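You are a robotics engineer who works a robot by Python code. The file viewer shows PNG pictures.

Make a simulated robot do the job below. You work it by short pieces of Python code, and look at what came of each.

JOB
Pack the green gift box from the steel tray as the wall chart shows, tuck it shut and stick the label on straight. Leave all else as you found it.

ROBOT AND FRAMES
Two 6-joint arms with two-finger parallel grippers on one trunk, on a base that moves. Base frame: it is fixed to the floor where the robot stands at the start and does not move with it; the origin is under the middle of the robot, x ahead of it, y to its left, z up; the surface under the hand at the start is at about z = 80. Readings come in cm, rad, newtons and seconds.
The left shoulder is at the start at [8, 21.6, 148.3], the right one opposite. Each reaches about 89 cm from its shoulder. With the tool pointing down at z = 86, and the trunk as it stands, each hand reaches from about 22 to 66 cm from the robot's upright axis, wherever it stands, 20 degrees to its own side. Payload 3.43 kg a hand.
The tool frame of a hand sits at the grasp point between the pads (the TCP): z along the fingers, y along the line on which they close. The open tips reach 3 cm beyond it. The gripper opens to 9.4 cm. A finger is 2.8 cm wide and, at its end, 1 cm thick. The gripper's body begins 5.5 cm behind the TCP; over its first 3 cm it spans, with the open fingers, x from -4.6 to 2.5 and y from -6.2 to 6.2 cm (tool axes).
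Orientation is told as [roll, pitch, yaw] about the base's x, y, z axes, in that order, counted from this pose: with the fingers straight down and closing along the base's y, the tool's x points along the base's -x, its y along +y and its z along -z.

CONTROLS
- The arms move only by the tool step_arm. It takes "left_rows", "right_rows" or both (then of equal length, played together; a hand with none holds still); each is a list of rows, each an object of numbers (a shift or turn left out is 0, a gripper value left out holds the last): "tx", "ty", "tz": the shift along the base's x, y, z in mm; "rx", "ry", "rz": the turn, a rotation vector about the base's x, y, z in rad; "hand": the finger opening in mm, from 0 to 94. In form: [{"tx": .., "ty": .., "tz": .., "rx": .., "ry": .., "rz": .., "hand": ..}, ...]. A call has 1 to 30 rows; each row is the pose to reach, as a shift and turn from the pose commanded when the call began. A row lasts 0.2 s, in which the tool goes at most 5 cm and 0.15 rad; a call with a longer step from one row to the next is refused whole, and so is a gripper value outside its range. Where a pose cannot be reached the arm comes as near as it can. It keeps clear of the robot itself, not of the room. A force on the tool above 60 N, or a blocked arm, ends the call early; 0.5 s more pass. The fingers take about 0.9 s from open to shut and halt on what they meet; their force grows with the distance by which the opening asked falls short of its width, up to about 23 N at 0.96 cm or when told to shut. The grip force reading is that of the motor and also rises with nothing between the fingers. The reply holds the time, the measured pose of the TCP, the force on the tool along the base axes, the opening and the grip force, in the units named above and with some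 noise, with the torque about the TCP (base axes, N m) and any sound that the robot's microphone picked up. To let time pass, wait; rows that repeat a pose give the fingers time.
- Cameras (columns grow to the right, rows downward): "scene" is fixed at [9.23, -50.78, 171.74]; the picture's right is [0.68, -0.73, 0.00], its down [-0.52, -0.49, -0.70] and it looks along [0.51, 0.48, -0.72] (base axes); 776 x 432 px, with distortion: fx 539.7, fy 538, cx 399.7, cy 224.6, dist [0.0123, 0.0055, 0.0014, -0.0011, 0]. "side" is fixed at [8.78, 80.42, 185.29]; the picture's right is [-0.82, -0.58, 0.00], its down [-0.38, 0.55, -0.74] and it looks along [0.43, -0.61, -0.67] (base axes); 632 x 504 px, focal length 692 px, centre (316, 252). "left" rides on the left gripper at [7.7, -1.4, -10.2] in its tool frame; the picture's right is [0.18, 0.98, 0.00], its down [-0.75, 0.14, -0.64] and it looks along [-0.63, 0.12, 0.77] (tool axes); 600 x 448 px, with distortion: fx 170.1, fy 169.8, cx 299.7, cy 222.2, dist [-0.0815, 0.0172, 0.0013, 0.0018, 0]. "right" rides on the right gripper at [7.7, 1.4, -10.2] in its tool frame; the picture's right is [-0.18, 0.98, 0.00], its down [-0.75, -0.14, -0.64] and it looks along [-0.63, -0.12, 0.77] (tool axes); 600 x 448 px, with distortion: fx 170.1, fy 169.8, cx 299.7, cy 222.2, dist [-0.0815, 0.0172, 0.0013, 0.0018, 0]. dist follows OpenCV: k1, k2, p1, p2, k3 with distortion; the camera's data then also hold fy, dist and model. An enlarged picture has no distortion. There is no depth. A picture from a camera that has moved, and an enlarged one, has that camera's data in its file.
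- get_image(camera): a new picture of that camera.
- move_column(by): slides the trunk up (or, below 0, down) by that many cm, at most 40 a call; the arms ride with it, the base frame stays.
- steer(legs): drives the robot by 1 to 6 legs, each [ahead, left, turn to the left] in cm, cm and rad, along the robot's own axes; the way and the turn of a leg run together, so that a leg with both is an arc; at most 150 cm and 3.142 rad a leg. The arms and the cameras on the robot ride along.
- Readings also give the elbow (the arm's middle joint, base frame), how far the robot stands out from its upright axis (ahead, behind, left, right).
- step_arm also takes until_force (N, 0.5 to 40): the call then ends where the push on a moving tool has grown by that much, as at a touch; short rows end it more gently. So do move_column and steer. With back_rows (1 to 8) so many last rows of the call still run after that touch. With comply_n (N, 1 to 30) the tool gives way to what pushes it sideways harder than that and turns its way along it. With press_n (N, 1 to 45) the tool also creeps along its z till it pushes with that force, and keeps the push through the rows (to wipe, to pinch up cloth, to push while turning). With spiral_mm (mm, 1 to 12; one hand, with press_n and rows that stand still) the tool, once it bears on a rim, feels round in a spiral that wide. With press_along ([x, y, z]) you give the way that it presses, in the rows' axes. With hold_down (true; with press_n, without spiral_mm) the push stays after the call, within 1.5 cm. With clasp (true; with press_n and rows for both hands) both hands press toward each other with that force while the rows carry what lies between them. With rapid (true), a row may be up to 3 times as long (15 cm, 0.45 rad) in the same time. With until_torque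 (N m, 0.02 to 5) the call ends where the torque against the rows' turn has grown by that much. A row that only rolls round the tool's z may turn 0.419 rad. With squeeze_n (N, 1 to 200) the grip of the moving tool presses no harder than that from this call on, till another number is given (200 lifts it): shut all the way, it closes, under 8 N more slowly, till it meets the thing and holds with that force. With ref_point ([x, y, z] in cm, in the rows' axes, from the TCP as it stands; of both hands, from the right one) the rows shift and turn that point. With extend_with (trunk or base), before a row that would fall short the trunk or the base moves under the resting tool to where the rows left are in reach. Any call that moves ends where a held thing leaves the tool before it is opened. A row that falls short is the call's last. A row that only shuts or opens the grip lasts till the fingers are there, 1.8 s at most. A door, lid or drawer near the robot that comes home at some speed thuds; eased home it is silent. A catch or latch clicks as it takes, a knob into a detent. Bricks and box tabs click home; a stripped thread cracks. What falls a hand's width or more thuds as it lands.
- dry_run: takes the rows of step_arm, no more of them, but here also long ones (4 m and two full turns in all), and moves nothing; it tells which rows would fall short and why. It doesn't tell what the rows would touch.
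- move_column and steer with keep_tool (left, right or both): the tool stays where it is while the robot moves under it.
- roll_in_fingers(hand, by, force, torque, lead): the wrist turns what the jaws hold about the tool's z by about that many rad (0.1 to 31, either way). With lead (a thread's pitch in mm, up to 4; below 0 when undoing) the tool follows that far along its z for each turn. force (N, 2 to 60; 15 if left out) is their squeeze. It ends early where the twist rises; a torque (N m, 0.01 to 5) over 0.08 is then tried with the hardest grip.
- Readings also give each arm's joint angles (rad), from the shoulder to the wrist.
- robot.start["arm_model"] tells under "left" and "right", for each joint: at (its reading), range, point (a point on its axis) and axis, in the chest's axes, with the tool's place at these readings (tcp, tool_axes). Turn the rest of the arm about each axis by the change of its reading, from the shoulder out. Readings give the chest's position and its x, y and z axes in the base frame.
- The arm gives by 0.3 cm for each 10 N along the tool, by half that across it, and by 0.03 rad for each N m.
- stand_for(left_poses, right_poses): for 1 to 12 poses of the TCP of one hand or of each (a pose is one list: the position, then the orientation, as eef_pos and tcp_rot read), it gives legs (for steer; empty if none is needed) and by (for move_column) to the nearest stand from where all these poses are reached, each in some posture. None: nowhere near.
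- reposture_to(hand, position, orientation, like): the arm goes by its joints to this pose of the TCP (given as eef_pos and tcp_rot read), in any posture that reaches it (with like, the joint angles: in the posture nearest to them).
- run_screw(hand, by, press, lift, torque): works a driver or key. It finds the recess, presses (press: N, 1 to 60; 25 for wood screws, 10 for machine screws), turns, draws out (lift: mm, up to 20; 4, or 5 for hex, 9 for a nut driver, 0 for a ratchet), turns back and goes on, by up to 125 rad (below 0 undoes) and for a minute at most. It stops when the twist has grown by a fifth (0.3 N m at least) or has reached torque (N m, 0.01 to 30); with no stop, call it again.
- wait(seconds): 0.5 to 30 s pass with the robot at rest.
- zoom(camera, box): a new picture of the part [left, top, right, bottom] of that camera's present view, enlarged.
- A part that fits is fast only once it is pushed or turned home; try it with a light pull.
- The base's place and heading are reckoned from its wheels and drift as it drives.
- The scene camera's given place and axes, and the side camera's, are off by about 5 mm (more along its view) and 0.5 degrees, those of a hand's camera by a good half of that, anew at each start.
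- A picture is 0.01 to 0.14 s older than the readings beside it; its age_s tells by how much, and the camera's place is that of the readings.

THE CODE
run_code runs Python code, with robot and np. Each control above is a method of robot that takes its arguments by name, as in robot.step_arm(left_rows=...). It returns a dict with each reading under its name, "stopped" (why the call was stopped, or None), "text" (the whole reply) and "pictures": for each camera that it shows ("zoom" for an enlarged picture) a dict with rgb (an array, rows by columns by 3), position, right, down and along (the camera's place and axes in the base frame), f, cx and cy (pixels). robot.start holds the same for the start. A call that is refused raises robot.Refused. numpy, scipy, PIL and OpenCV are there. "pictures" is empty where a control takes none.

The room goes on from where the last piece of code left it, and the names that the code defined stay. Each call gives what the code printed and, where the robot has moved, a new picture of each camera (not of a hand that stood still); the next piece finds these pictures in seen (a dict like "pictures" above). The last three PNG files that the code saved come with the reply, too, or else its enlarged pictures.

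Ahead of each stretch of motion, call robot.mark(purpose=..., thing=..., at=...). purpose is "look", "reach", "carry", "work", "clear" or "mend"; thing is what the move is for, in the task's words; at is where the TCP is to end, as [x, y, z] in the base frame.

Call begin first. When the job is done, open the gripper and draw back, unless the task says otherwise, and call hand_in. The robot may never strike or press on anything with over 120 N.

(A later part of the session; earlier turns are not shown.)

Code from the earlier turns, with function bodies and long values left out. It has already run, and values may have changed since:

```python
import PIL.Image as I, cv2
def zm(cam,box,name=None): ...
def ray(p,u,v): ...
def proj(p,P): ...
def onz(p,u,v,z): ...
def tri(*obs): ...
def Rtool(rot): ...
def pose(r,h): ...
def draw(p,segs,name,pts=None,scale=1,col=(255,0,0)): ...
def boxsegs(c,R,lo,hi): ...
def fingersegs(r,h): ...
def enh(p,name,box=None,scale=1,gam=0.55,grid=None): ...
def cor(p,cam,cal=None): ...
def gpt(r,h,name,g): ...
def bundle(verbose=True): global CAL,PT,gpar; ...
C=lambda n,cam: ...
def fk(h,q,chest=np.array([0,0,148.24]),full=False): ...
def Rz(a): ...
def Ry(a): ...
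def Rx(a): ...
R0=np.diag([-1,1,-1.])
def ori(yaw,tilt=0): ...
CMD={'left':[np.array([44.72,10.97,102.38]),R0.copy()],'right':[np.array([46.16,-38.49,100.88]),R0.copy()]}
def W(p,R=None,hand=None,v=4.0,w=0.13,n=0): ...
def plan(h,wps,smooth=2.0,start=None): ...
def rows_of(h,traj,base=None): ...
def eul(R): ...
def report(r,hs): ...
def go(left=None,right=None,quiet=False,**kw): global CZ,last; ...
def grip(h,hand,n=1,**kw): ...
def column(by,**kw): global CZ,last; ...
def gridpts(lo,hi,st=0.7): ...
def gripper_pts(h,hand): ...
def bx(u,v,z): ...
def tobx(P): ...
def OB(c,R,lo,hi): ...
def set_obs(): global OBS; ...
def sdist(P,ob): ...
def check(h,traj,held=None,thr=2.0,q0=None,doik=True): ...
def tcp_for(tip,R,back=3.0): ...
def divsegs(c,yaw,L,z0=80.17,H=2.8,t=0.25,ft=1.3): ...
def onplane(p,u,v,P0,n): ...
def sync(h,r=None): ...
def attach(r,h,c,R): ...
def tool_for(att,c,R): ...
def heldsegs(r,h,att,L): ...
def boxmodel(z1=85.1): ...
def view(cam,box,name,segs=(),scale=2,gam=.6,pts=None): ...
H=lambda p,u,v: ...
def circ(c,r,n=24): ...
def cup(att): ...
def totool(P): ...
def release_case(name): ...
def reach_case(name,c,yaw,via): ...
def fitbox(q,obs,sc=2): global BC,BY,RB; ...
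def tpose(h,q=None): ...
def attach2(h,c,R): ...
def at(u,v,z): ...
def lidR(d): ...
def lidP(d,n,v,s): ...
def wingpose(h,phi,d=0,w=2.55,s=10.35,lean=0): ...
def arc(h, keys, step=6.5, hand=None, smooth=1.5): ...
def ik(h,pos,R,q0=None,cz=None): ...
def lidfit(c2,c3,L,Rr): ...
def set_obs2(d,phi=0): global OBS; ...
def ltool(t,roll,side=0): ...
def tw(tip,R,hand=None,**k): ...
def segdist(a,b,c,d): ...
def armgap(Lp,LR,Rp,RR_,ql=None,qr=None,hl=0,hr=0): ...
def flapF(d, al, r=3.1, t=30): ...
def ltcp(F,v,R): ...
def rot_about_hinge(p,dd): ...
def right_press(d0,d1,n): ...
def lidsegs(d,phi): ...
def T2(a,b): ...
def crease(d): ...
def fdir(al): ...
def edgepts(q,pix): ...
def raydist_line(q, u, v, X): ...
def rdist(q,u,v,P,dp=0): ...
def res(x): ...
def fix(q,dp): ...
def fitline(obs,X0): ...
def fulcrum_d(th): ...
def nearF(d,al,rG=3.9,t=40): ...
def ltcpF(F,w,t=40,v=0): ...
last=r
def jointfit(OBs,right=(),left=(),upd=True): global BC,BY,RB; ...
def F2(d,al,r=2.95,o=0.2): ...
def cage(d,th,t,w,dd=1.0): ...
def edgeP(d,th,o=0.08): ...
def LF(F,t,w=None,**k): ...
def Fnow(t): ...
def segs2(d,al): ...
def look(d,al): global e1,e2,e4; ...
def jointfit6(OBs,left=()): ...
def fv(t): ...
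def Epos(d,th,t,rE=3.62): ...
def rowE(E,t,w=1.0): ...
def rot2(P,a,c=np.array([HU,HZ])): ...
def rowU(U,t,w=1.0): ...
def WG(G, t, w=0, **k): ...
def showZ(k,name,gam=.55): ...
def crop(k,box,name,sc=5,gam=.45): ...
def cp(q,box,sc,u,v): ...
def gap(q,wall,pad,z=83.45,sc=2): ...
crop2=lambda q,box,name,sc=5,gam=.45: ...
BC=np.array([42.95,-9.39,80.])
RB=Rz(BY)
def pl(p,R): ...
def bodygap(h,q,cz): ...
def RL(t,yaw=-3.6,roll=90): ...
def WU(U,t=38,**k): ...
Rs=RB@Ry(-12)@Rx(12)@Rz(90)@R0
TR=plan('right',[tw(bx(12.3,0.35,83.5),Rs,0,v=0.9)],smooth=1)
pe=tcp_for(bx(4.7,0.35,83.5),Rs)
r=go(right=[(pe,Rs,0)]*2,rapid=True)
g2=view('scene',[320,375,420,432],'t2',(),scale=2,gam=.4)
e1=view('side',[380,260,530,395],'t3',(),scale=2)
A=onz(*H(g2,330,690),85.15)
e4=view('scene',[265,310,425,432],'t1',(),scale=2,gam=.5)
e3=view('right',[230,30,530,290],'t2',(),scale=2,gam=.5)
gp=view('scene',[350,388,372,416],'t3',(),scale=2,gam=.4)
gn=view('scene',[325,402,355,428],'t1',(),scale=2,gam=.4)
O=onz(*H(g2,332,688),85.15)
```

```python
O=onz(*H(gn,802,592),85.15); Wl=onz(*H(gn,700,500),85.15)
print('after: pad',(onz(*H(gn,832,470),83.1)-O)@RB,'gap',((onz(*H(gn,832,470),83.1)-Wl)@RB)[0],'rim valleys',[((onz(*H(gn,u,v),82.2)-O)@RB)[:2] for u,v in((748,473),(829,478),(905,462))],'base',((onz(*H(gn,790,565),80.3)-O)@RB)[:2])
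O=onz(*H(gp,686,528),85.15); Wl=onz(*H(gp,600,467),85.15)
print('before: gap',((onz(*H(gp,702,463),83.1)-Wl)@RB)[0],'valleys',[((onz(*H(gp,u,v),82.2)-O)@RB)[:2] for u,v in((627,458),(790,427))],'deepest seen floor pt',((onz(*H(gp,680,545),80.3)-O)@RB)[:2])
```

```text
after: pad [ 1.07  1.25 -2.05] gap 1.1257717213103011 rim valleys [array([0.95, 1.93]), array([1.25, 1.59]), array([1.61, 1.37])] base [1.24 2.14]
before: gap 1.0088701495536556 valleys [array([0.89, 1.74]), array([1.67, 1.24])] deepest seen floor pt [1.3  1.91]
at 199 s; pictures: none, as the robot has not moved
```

```python
TP=22
RP=RB@Ry(-TP)@Rz(90)@R0
def WR(G,t=TP,**k):
    R=RB@Ry(-t)@Rz(90)@R0; X=np.array(G)+0.95*fv(t); return tw(bx(X[0],0,X[1]),R,0,**k)
p,R=pose(last,'right'); CMD['right'][0]=p-[0.1,0,0]
tip=tobx(p+3*R[:,2]); print(tip)
TR=plan('right',[tw(bx(tip[0]+0.4,0.3,87.3),Rs,0,v=1.4),WR([0.5,89.0],16,v=2.6),WR([-5.0,89.0],v=2.2),WR([-5.1,88.4],v=0.6)],smooth=2)
set_obs2(76.8,100); check('right',TR,thr=1.0)
G0=np.array([-5.1,88.1])
TR2=plan('right',[WR(rot2(G0,3.8),v=0.35),WR(rot2(G0,11),v=0.35),WR(rot2(G0,13.9),v=0.2)],smooth=1,start=TR[-1]); print(rot2(G0,13.9))
dr=robot.dry_run(right_rows=rows_of('right',TR+TR2))['text']; print(dr)
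if 'every row' in dr:
    robot.mark(purpose='reach',thing='lid of the gift box',at=list(map(float,TR[-1][0])))
    r=go(right=TR)
    robot.mark(purpose='work',thing='lid of the gift box',at=list(map(float,TR2[-1][0])))
    r=go(right=TR2+[TR2[-1]]*2,until_force=17)
    p,R=pose(last,'right'); print(r.get('right_mean force'),'G',tobx(p+3*R[:,2])[[0,2]]-0.95*fv(TP)); print(r['text'][-250:])
    e4=view('scene',[265,310,425,432],'t1',(),scale=2,gam=.5)
    e1=view('side',[395,270,535,395],'t2',(),scale=2)
    e3=view('right',[130,30,470,290],'t3',(),scale=2,gam=.5)
```

```text
[ 8.58  0.4  83.37]
12 rows; close: {('fing', 'lid'): (np.float64(-0.08), 0), ('fing', 'wallB'): (np.float64(-0.14), 0), ('fing', 'flap'): (np.float64(0.92), 11)} ik 0.0 maxdq 0.1 [-0.43 -0.05  0.    2.14 -0.17 -1.74 -1.16]
[-5.5  85.09]
every row is in reach
right pos [34.05 -8.94 91.62] rpy [-22.17   0.06  87.15] err [ 0.02 -0.07  0.08] [-0.07 -0.17 -0.03] open 0.0 grip 4.1 F [-0.1, 0.3, 0.3] q [-0.43 -0.04  0.    2.13 -0.18 -1.74 -1.16]
t 202.0 chest [-10.28, 0.07, 134.4] stopped None []
right pos [33.64 -9.05 88.29] rpy [-22.06   0.06  87.2 ] err [ 0.01 -0.2   0.06] [-0.06 -0.06  0.03] open 0.0 grip 4.0 F [-0.3, -0.2, 2.9] q [-0.43 -0.09  0.    2.07 -0.18 -1.63 -1.13]
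t 205.0 chest [-10.31, 0.07, 134.4] stopped None []
[0.03, -0.83, 2.48] G [-5.47 85.15]
14, -1.745]
trunk travel left (down, up): [-67.5, 16.5]
robot x, y, heading: [-10.43, 0.31, -0.0]
stands out: [51.0, 37.6, 30.5, 30.8]
chest position: [-10.31, 0.07, 134.4]
chest axes: [[1.0, 0.0004, 0.0001], [-0.0004, 1.0, 0.0], [-0.0001, 0.0, 1.0]]
at 205 s; pictures: scene, right, side, t1.png, t2.png, t3.png
```

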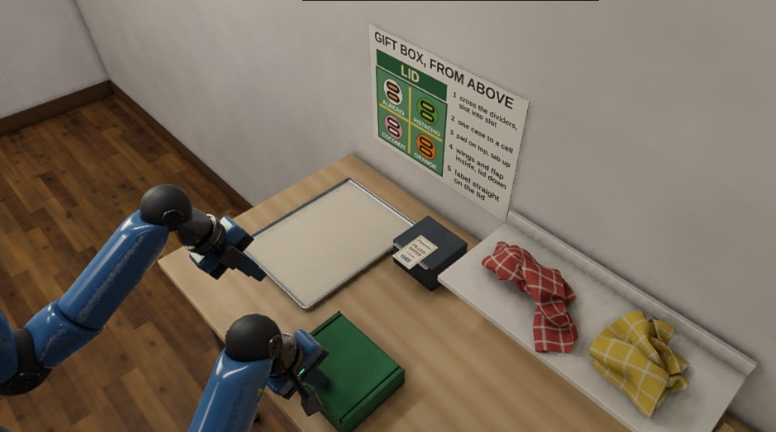

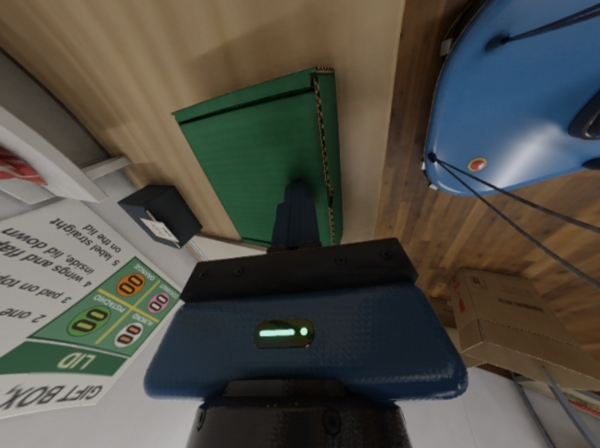

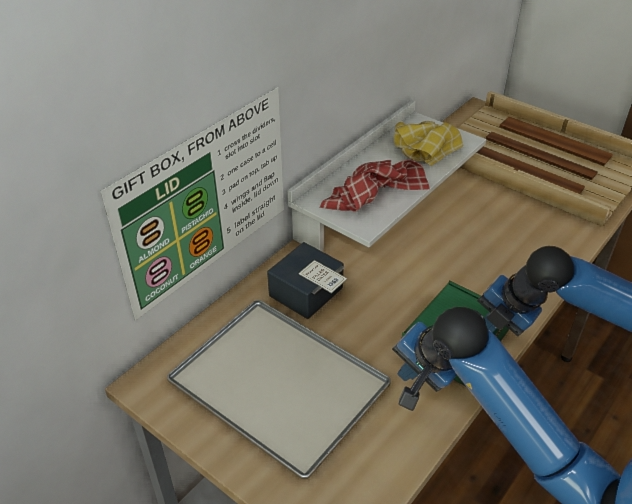

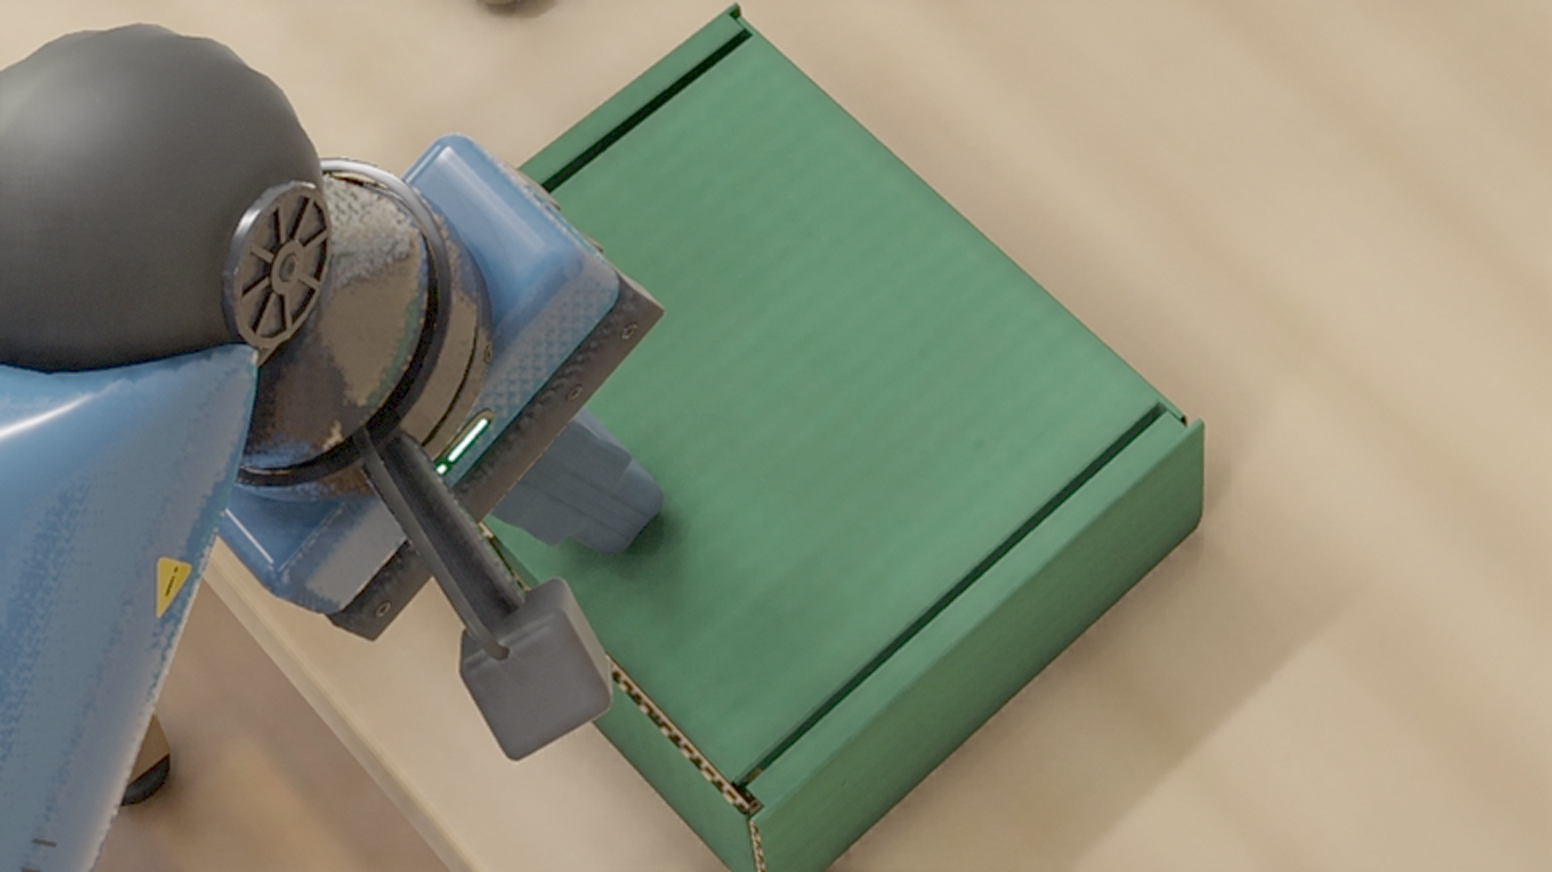

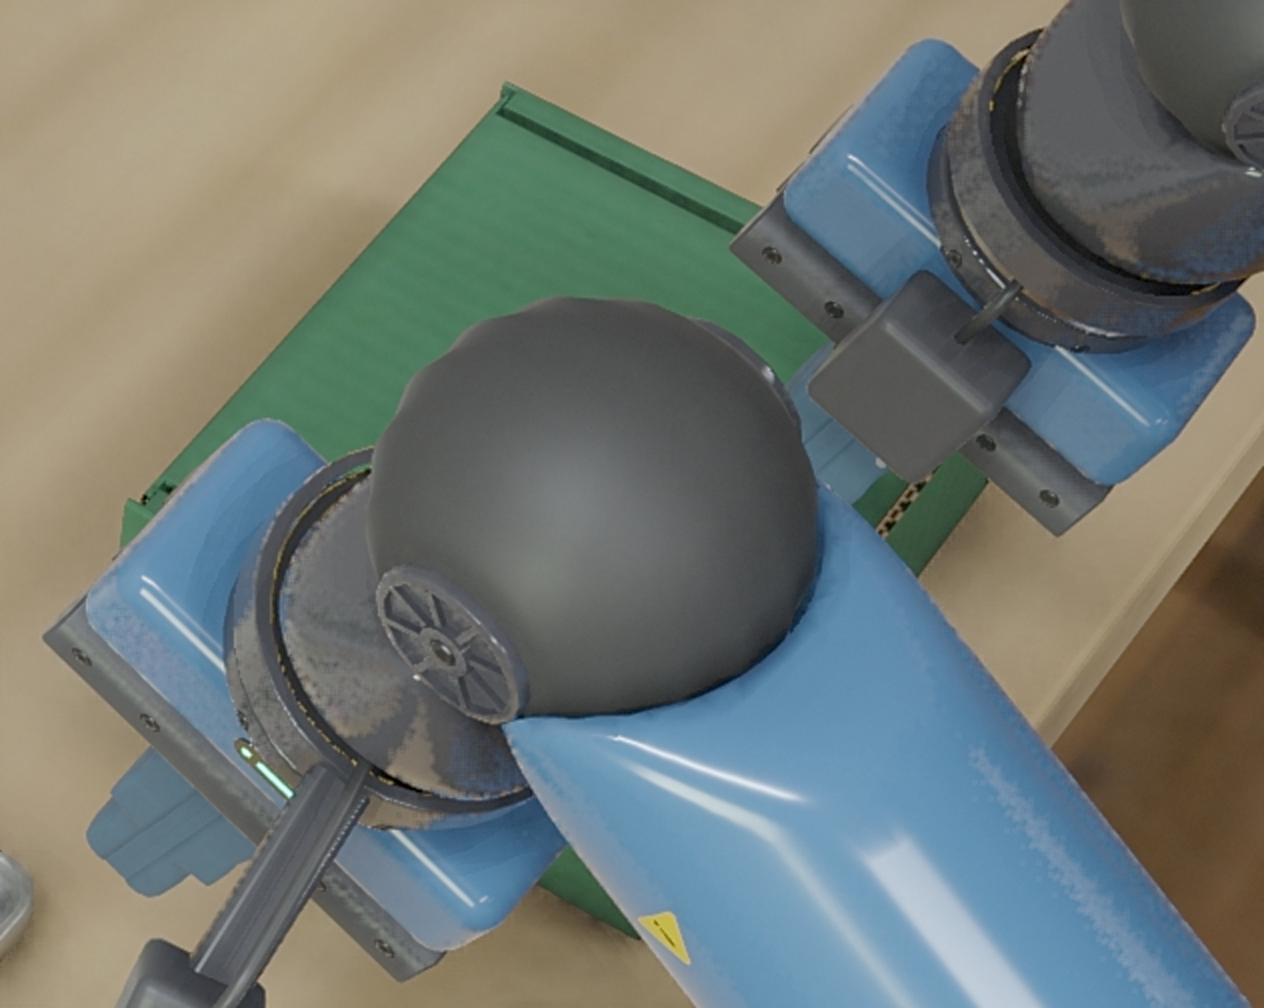

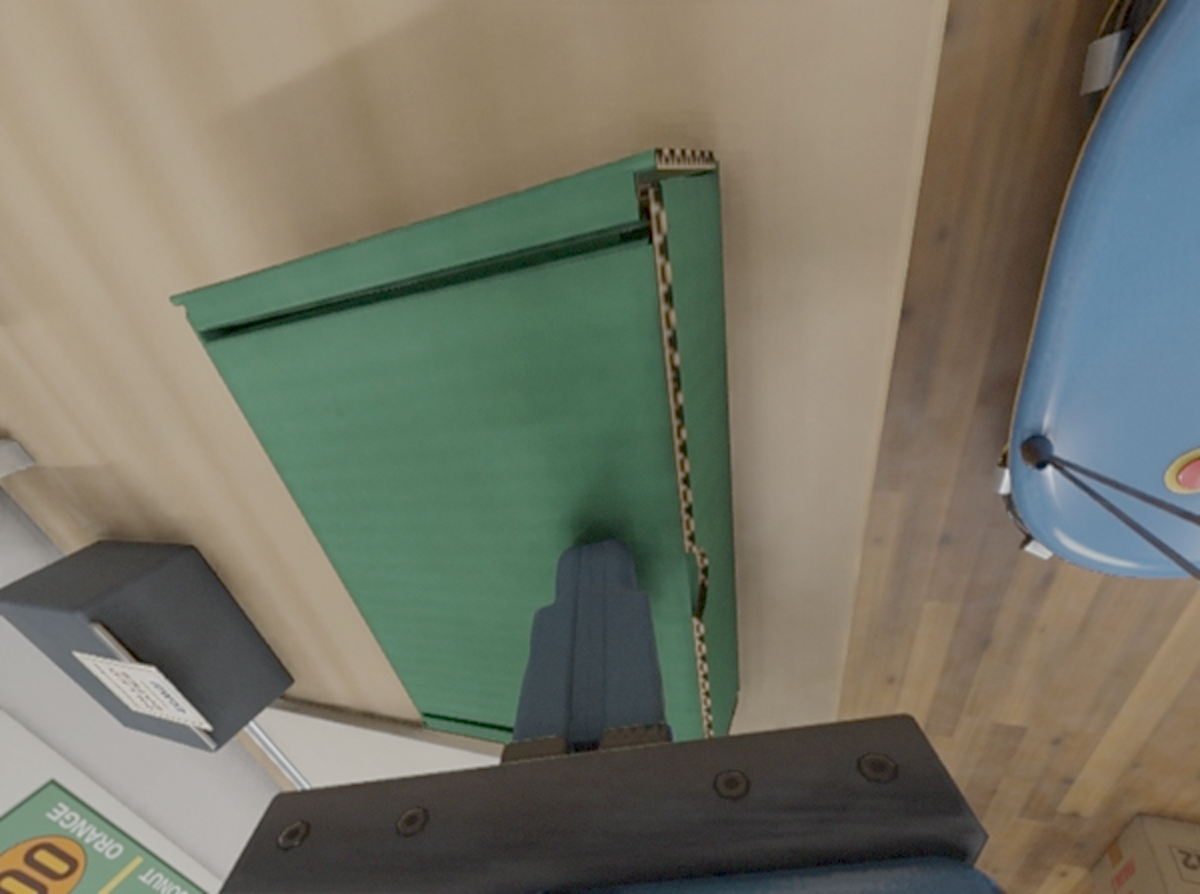

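```python
l1=view('scene',[380,215,470,292],'t1',(),scale=2,gam=.7)
l2=view('side',[280,245,360,310],'t2',(),scale=2,gam=.7)
l3=view('right',[115,180,215,255],'t3',(),scale=2,gam=.6)
```

```text
at 205 s; pictures: t1.png, t2.png, t3.png
```

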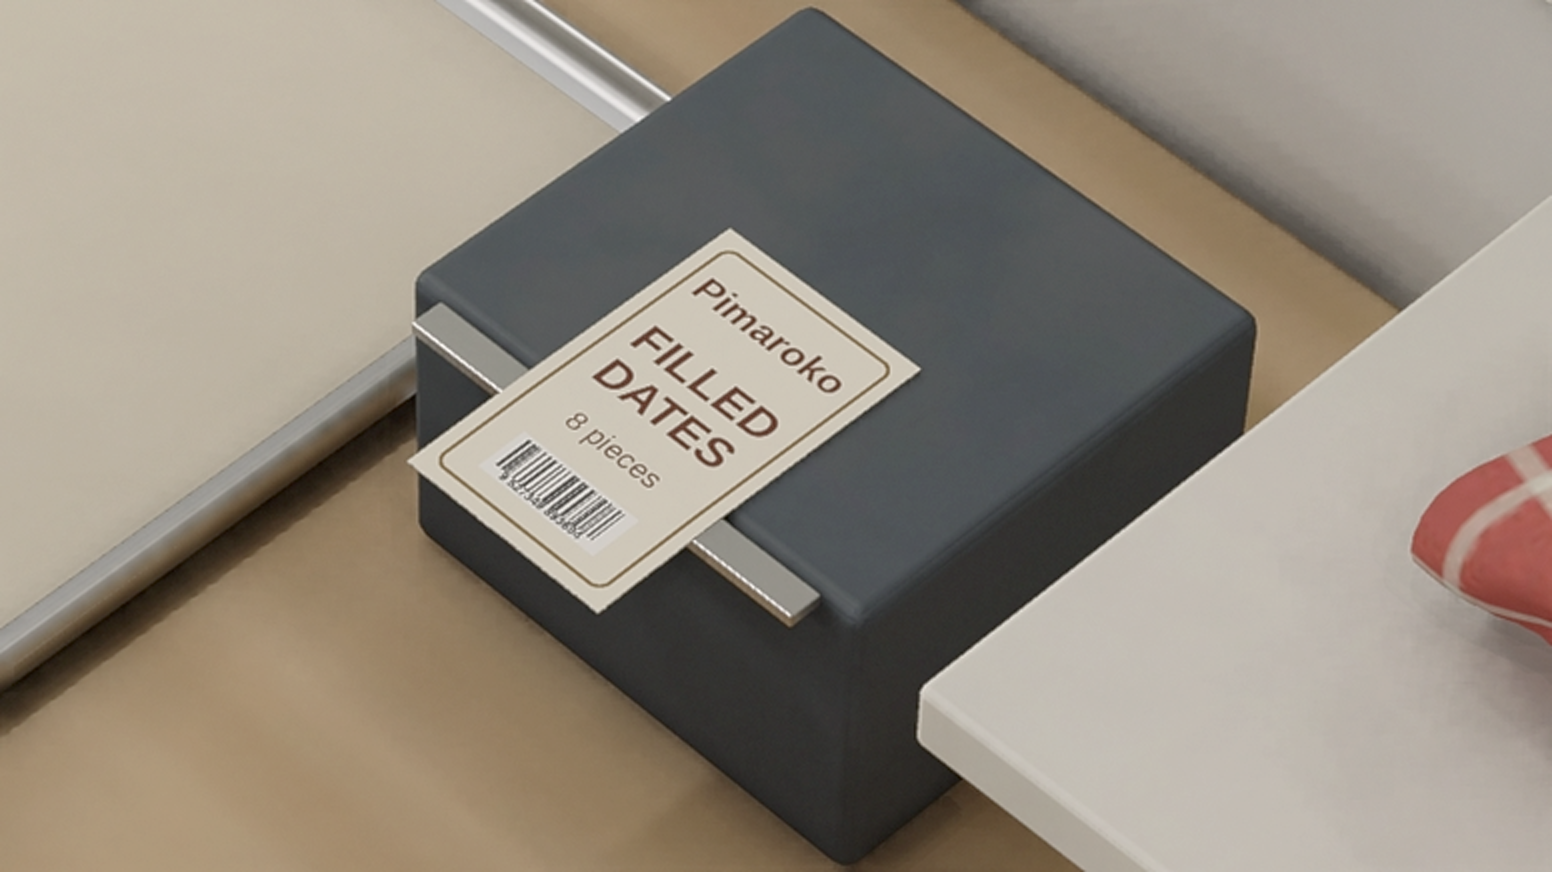

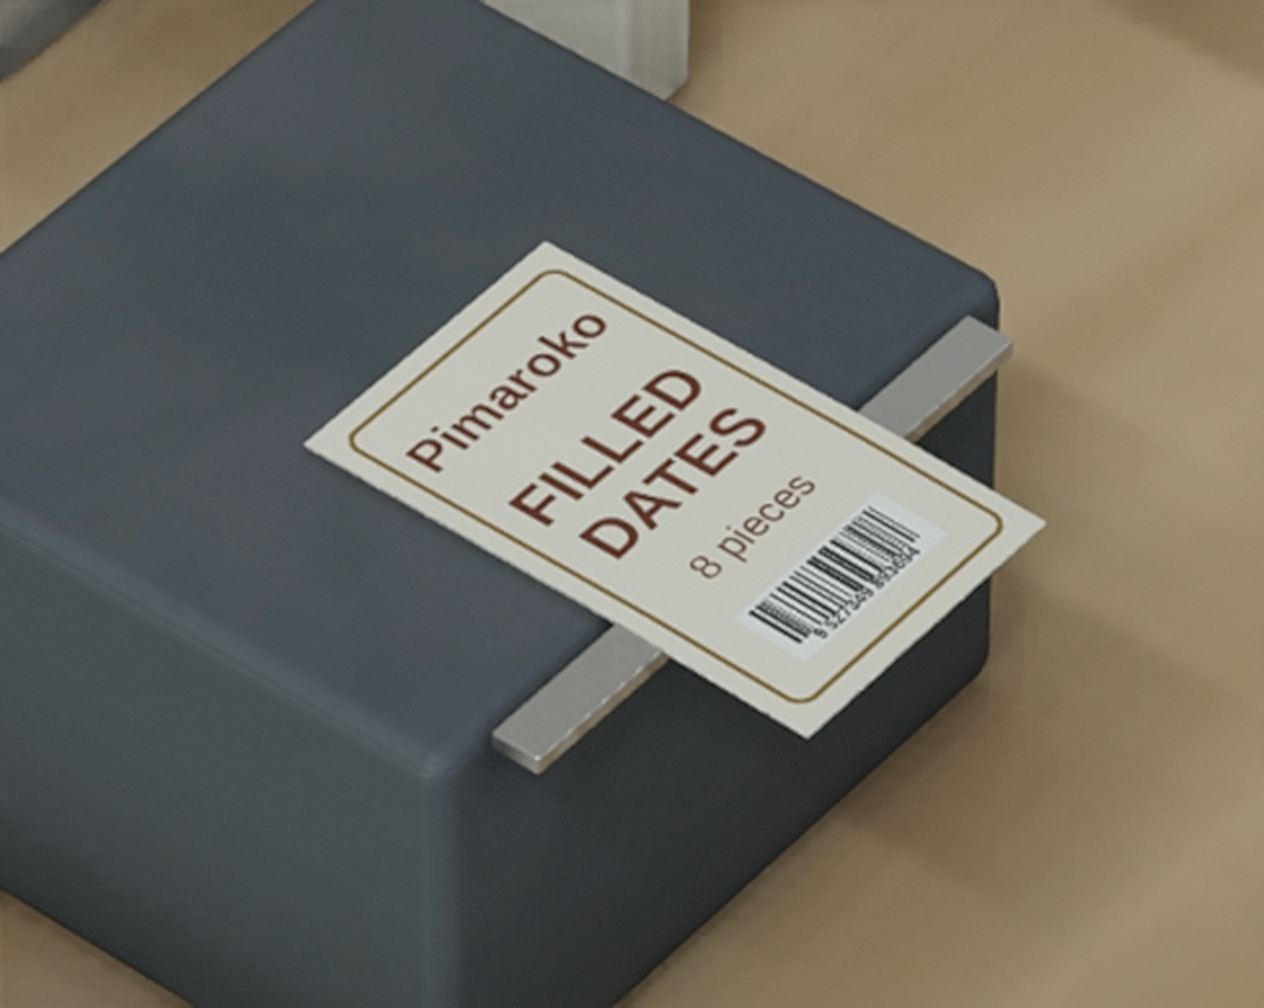

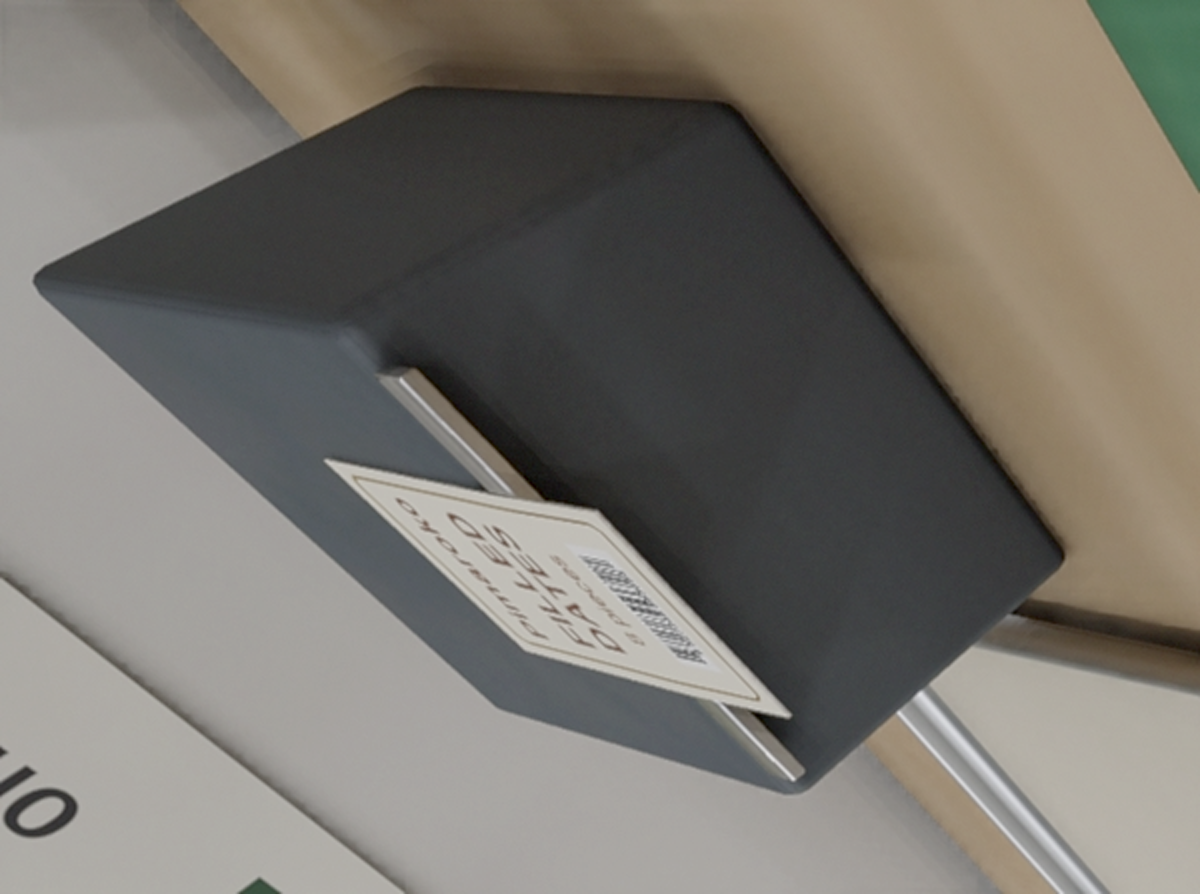

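```python
LP={}
for nm,a,b,c in(('TL',(731,228),(304,444),(526,652)),('TR',(921,370),(546,241),(324,460)),('BR',(598,613),(1047,524),(599,510)),('BL',(407,462),(808,738),(792,717)),('barR',(792,618),(1013,345),(402,376)),('barL',(414,326),(538,762),(797,779))):
    P2=tri(H(l1,*a),H(l2,*b)); P3=tri(H(l1,*a),H(l2,*b),H(l3,*c)); LP[nm]=P2[0]; print(nm,P2,P3)
ax=(LP['TL']+LP['TR']-LP['BL']-LP['BR'])/2; print('yaw',np.degrees(np.arctan2(ax[1],ax[0])),'len',np.linalg.norm(ax),'pitch',np.degrees(np.arcsin(ax[2]/np.linalg.norm(ax))))
near=(LP['BL']+LP['BR'])/2; a=ax/np.linalg.norm(ax); print('near mid',near,'bar from near edge',((LP['barR']+LP['barL'])/2-near)@a)
x=jointfit([(e4,737,5,(1,1,1)),(e4,753,819,(-1,-1,1)),(e4,1203,421,(1,-1,1)),(e4,1201,526,(1,-1,0)),(e1,127,499,(1,1,1)),(e1,506,82,(1,-1,1)),(e3,170,299,(1,-1,1)),(e3,655,150,(-1,-1,1)),(e3,716,150,(-1,-1,0))],right=[e3])
k1=view('scene',[330,412,356,432],'t1',(),scale=2,gam=.45)
k2=view('right',[285,55,345,115],'t2',(),scale=2,gam=.45)
```

```text
TL (array([71.26, -0.33, 87.44]), array([0.01, 0.01])) (array([71.2 , -0.21, 87.46]), array([0.13, 0.08, 0.19]))
TR (array([70.91, -5.33, 87.45]), array([0.02, 0.02])) (array([70.88, -5.22, 87.44]), array([0.1 , 0.09, 0.17]))
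BR (array([62.51, -4.77, 87.34]), array([0., 0.])) (array([62.49, -4.67, 87.29]), array([0.1 , 0.11, 0.19]))
BL (array([62.85,  0.23, 87.32]), array([0.01, 0.01])) (array([62.79,  0.35, 87.32]), array([0.12, 0.1 , 0.19]))
barR (array([64.8 , -7.39, 87.29]), array([0.01, 0.01])) (array([64.78, -7.3 , 87.26]), array([0.09, 0.08, 0.15]))
barL (array([65.46,  2.5 , 87.24]), array([0.01, 0.01])) (array([65.38,  2.63, 87.27]), array([0.15, 0.1 , 0.21]))
yaw -3.8178047474102206 len 8.424207148953945 pitch 0.7973901062048308
near mid [62.68 -2.27 87.33] bar from near edge 2.4537756940851674
box [39.31 -9.18 -2.65] right bias [ 0.29 -0.03  0.03] left bias [0. 0. 0.]
[0.07 0.08 0.05 0.07 0.04 0.09 0.06 0.09 0.06]
at 205 s; pictures: t1.png, t2.png
```

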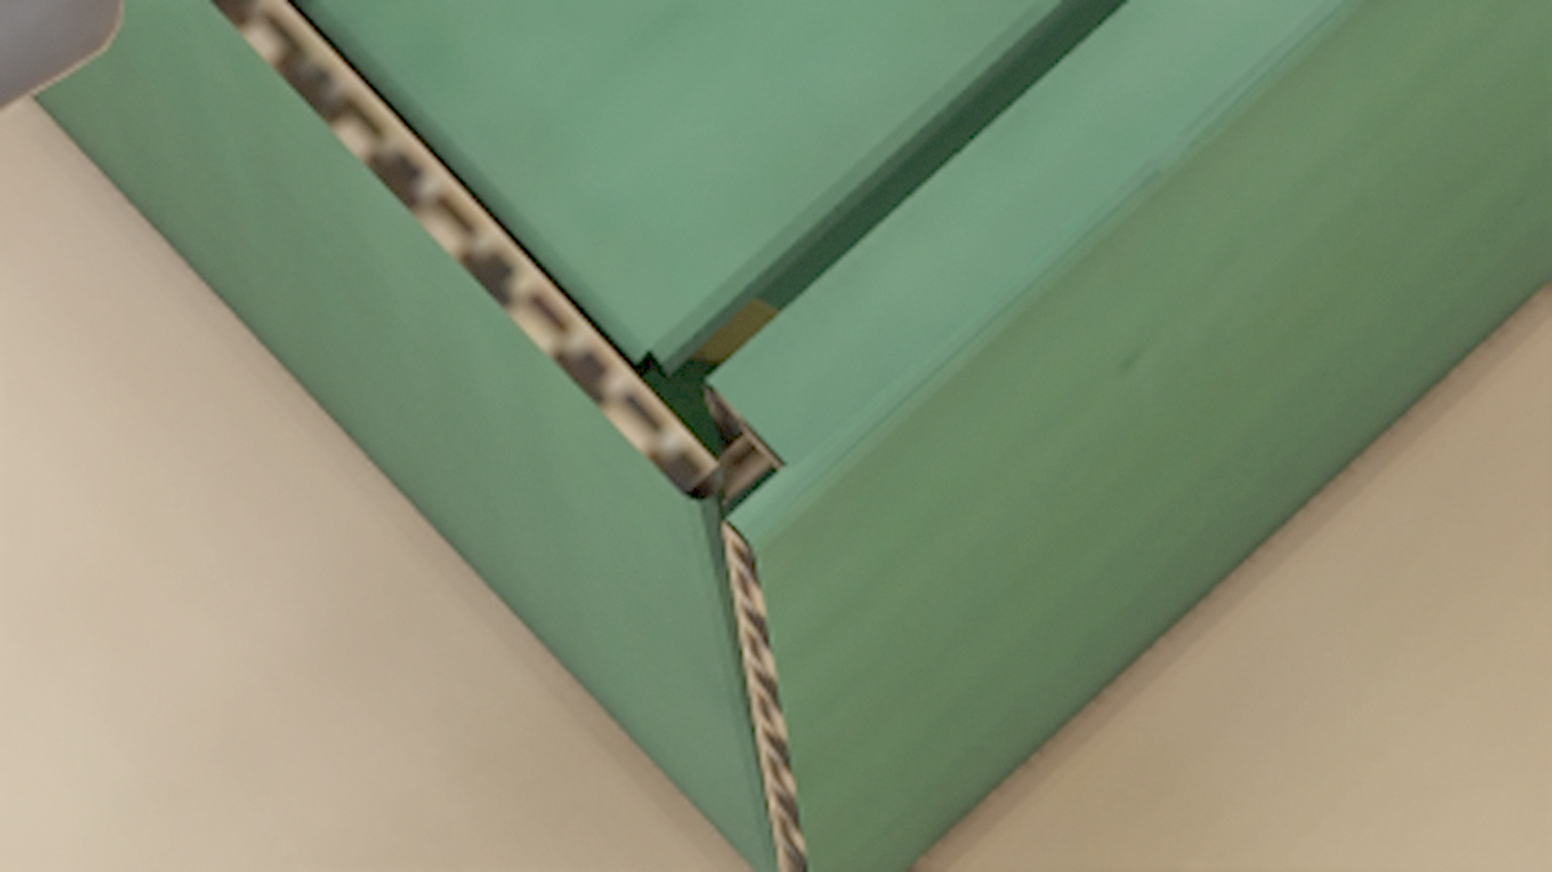

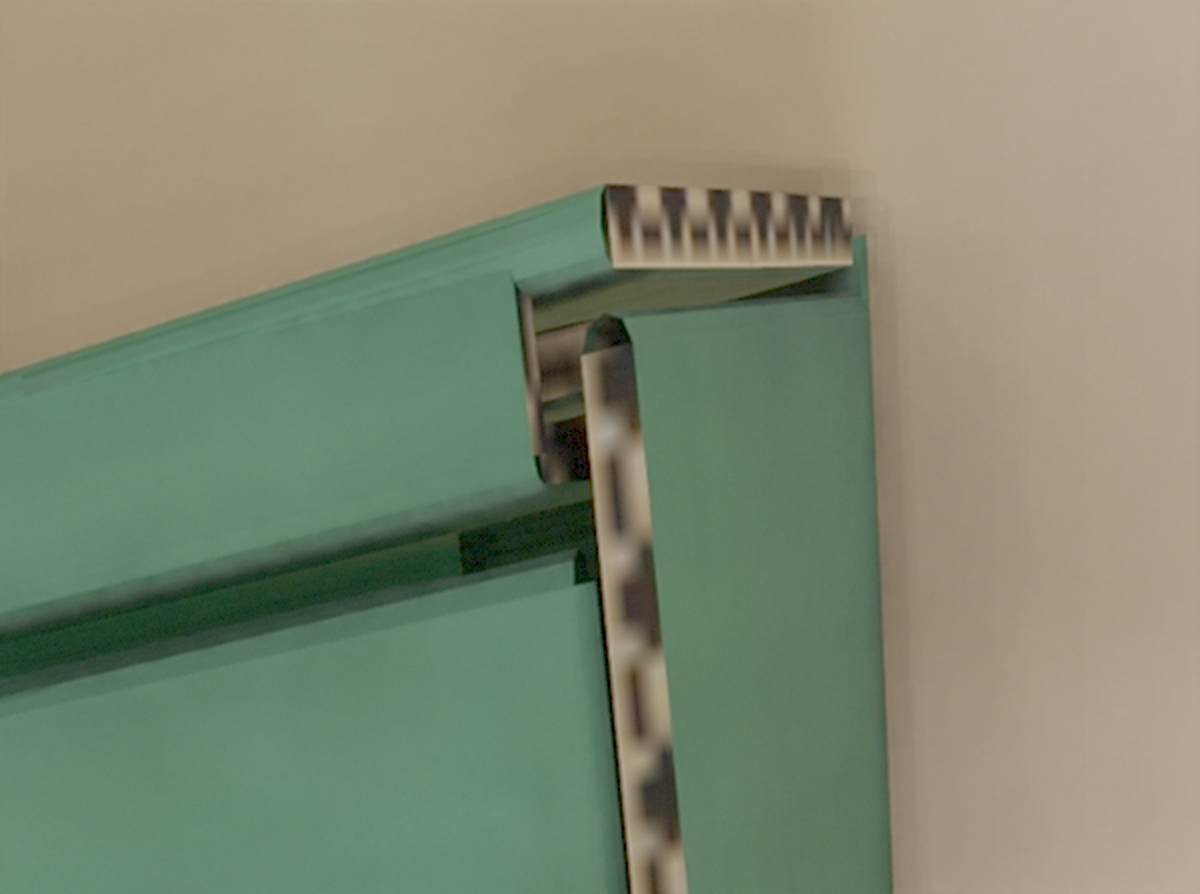

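```python
set_obs(); 
for k in('lid','wings','wallL','wallR','wallF','wallB'): OBS.pop(k,None)
OBS['box']=OB(BC*[1,1,0],RB,[-7.35,-8.9,80],[7.3,8.9,85.2])
print({k:(v.min(0),v.max(0)) for k,v in gripper_pts('right',30).items()})
LY=-3.8; la=Rz(LY)[:,0]; TK=79
RK=RL(TK,LY)
tipK=near+1.9*la+[0,0,0.2]; print(tipK)
p,R=pose(last,'right')
tip0=CMD['right'][0]+3*CMD['right'][1][:,2]
TR=plan('right',[tw(tip0+[0.6,0,2.2],RL(25,-2.8),0,v=1.4),tw([45,-6.8,92.3],RL(56,-3.3),14,v=3.2,w=0.125),tw(tipK-7.5*la+[0,0,4.2],RL(77,LY),30,v=3.2,w=0.11),tw(tipK-3.0*la+[0,0,1.2],RK,30,v=1.6)],smooth=2)
TR2=plan('right',[tw(tipK-1.0*la+[0,0,0.25],RK,30,v=0.8),tw(tipK,RK,30,v=0.5)],smooth=1,start=TR[-1])
q=check('right',TR+TR2,thr=2.5)
print(robot.dry_run(right_rows=rows_of('right',TR+TR2))['text'])
```

```text
{'fing': (array([-1.5 , -3.25, -5.5 ]), array([1.5 , 3.25, 3.  ])), 'body': (array([ -5. ,  -5.3, -23. ]), array([ 5. ,  5.3, -5.5])), 'cam': (array([  3. ,  -0.6, -15. ]), array([10.5,  3.4, -9.2]))}
[64.58 -2.39 87.53]
22 rows; close: {('fing', 'box'): (np.float64(0.16), 0), ('body', 'box'): (np.float64(0.7), 17), ('cam', 'box'): (np.float64(2.21), 21), ('fing', 'disp'): (np.float64(1.38), 21)} ik 0.0 maxdq 0.17 [-0.44  0.43  0.    0.9  -1.6  -0.5   0.14]
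every row is in reach
at 205 s; pictures: scene, side
```

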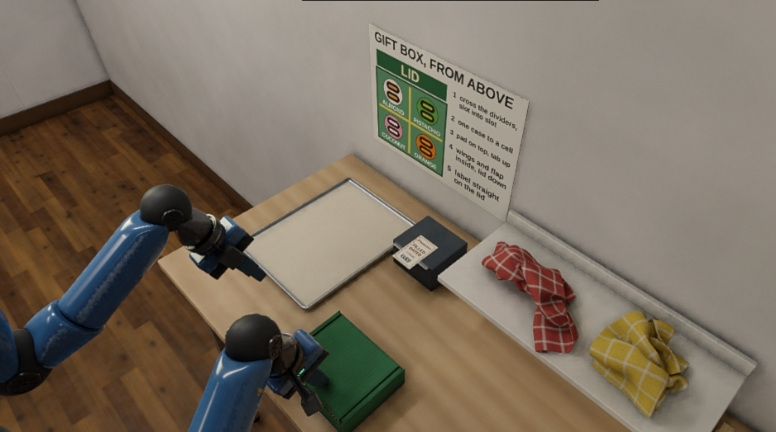

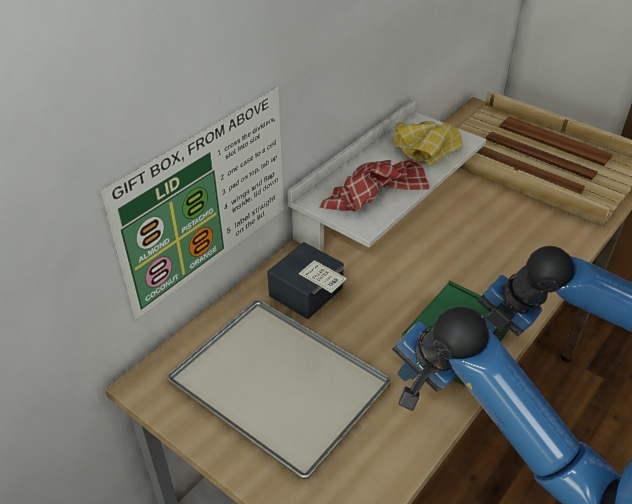

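```python
TK=77; RK=RL(TK,LY)
TR=plan('right',[tw(tip0+[0.6,0,2.2],RL(25,-2.8),0,v=1.4),tw([45,-6.8,92.3],RL(56,-3.3),14,v=3.2,w=0.125),tw(tipK-7.5*la+[0,0,4.2],RL(75,LY),30,v=3.2,w=0.11),tw(tipK-3.0*la+[0,0,1.3],RK,30,v=1.6)],smooth=2)
check('right',TR,thr=2.5)
robot.mark(purpose='reach',thing='label',at=list(map(float,tcp_for(tipK,RK))))
r=go(right=TR)
l1=view('scene',[355,225,465,320],'t1',(),scale=2,gam=.7)
l2=view('side',[295,250,395,330],'t2',(),scale=2,gam=.7)
l3=view('right',[220,110,380,230],'t3',(),scale=2,gam=.6)
```

```text
16 rows; close: {('fing', 'box'): (np.float64(0.16), 0), ('body', 'box'): (np.float64(1.53), 15)} ik 0.0 maxdq 0.14 [-0.47  0.32  0.    1.15 -1.31 -0.54 -0.17]
right pos [58.57 -2.07 89.65] rpy [-77.01   0.06  86.12] err [-0.1  -0.07  0.15] [-0.06 -0.   -0.08] open 2.99 grip 0.0 F [-0.7, 0.3, -0.3] q [-0.47  0.32  0.    1.15 -1.31 -0.55 -0.17]
t 208.9 chest [-10.28, 0.07, 134.4] stopped None []
at 209 s; pictures: scene, right, side, t1.png, t2.png, t3.png
```

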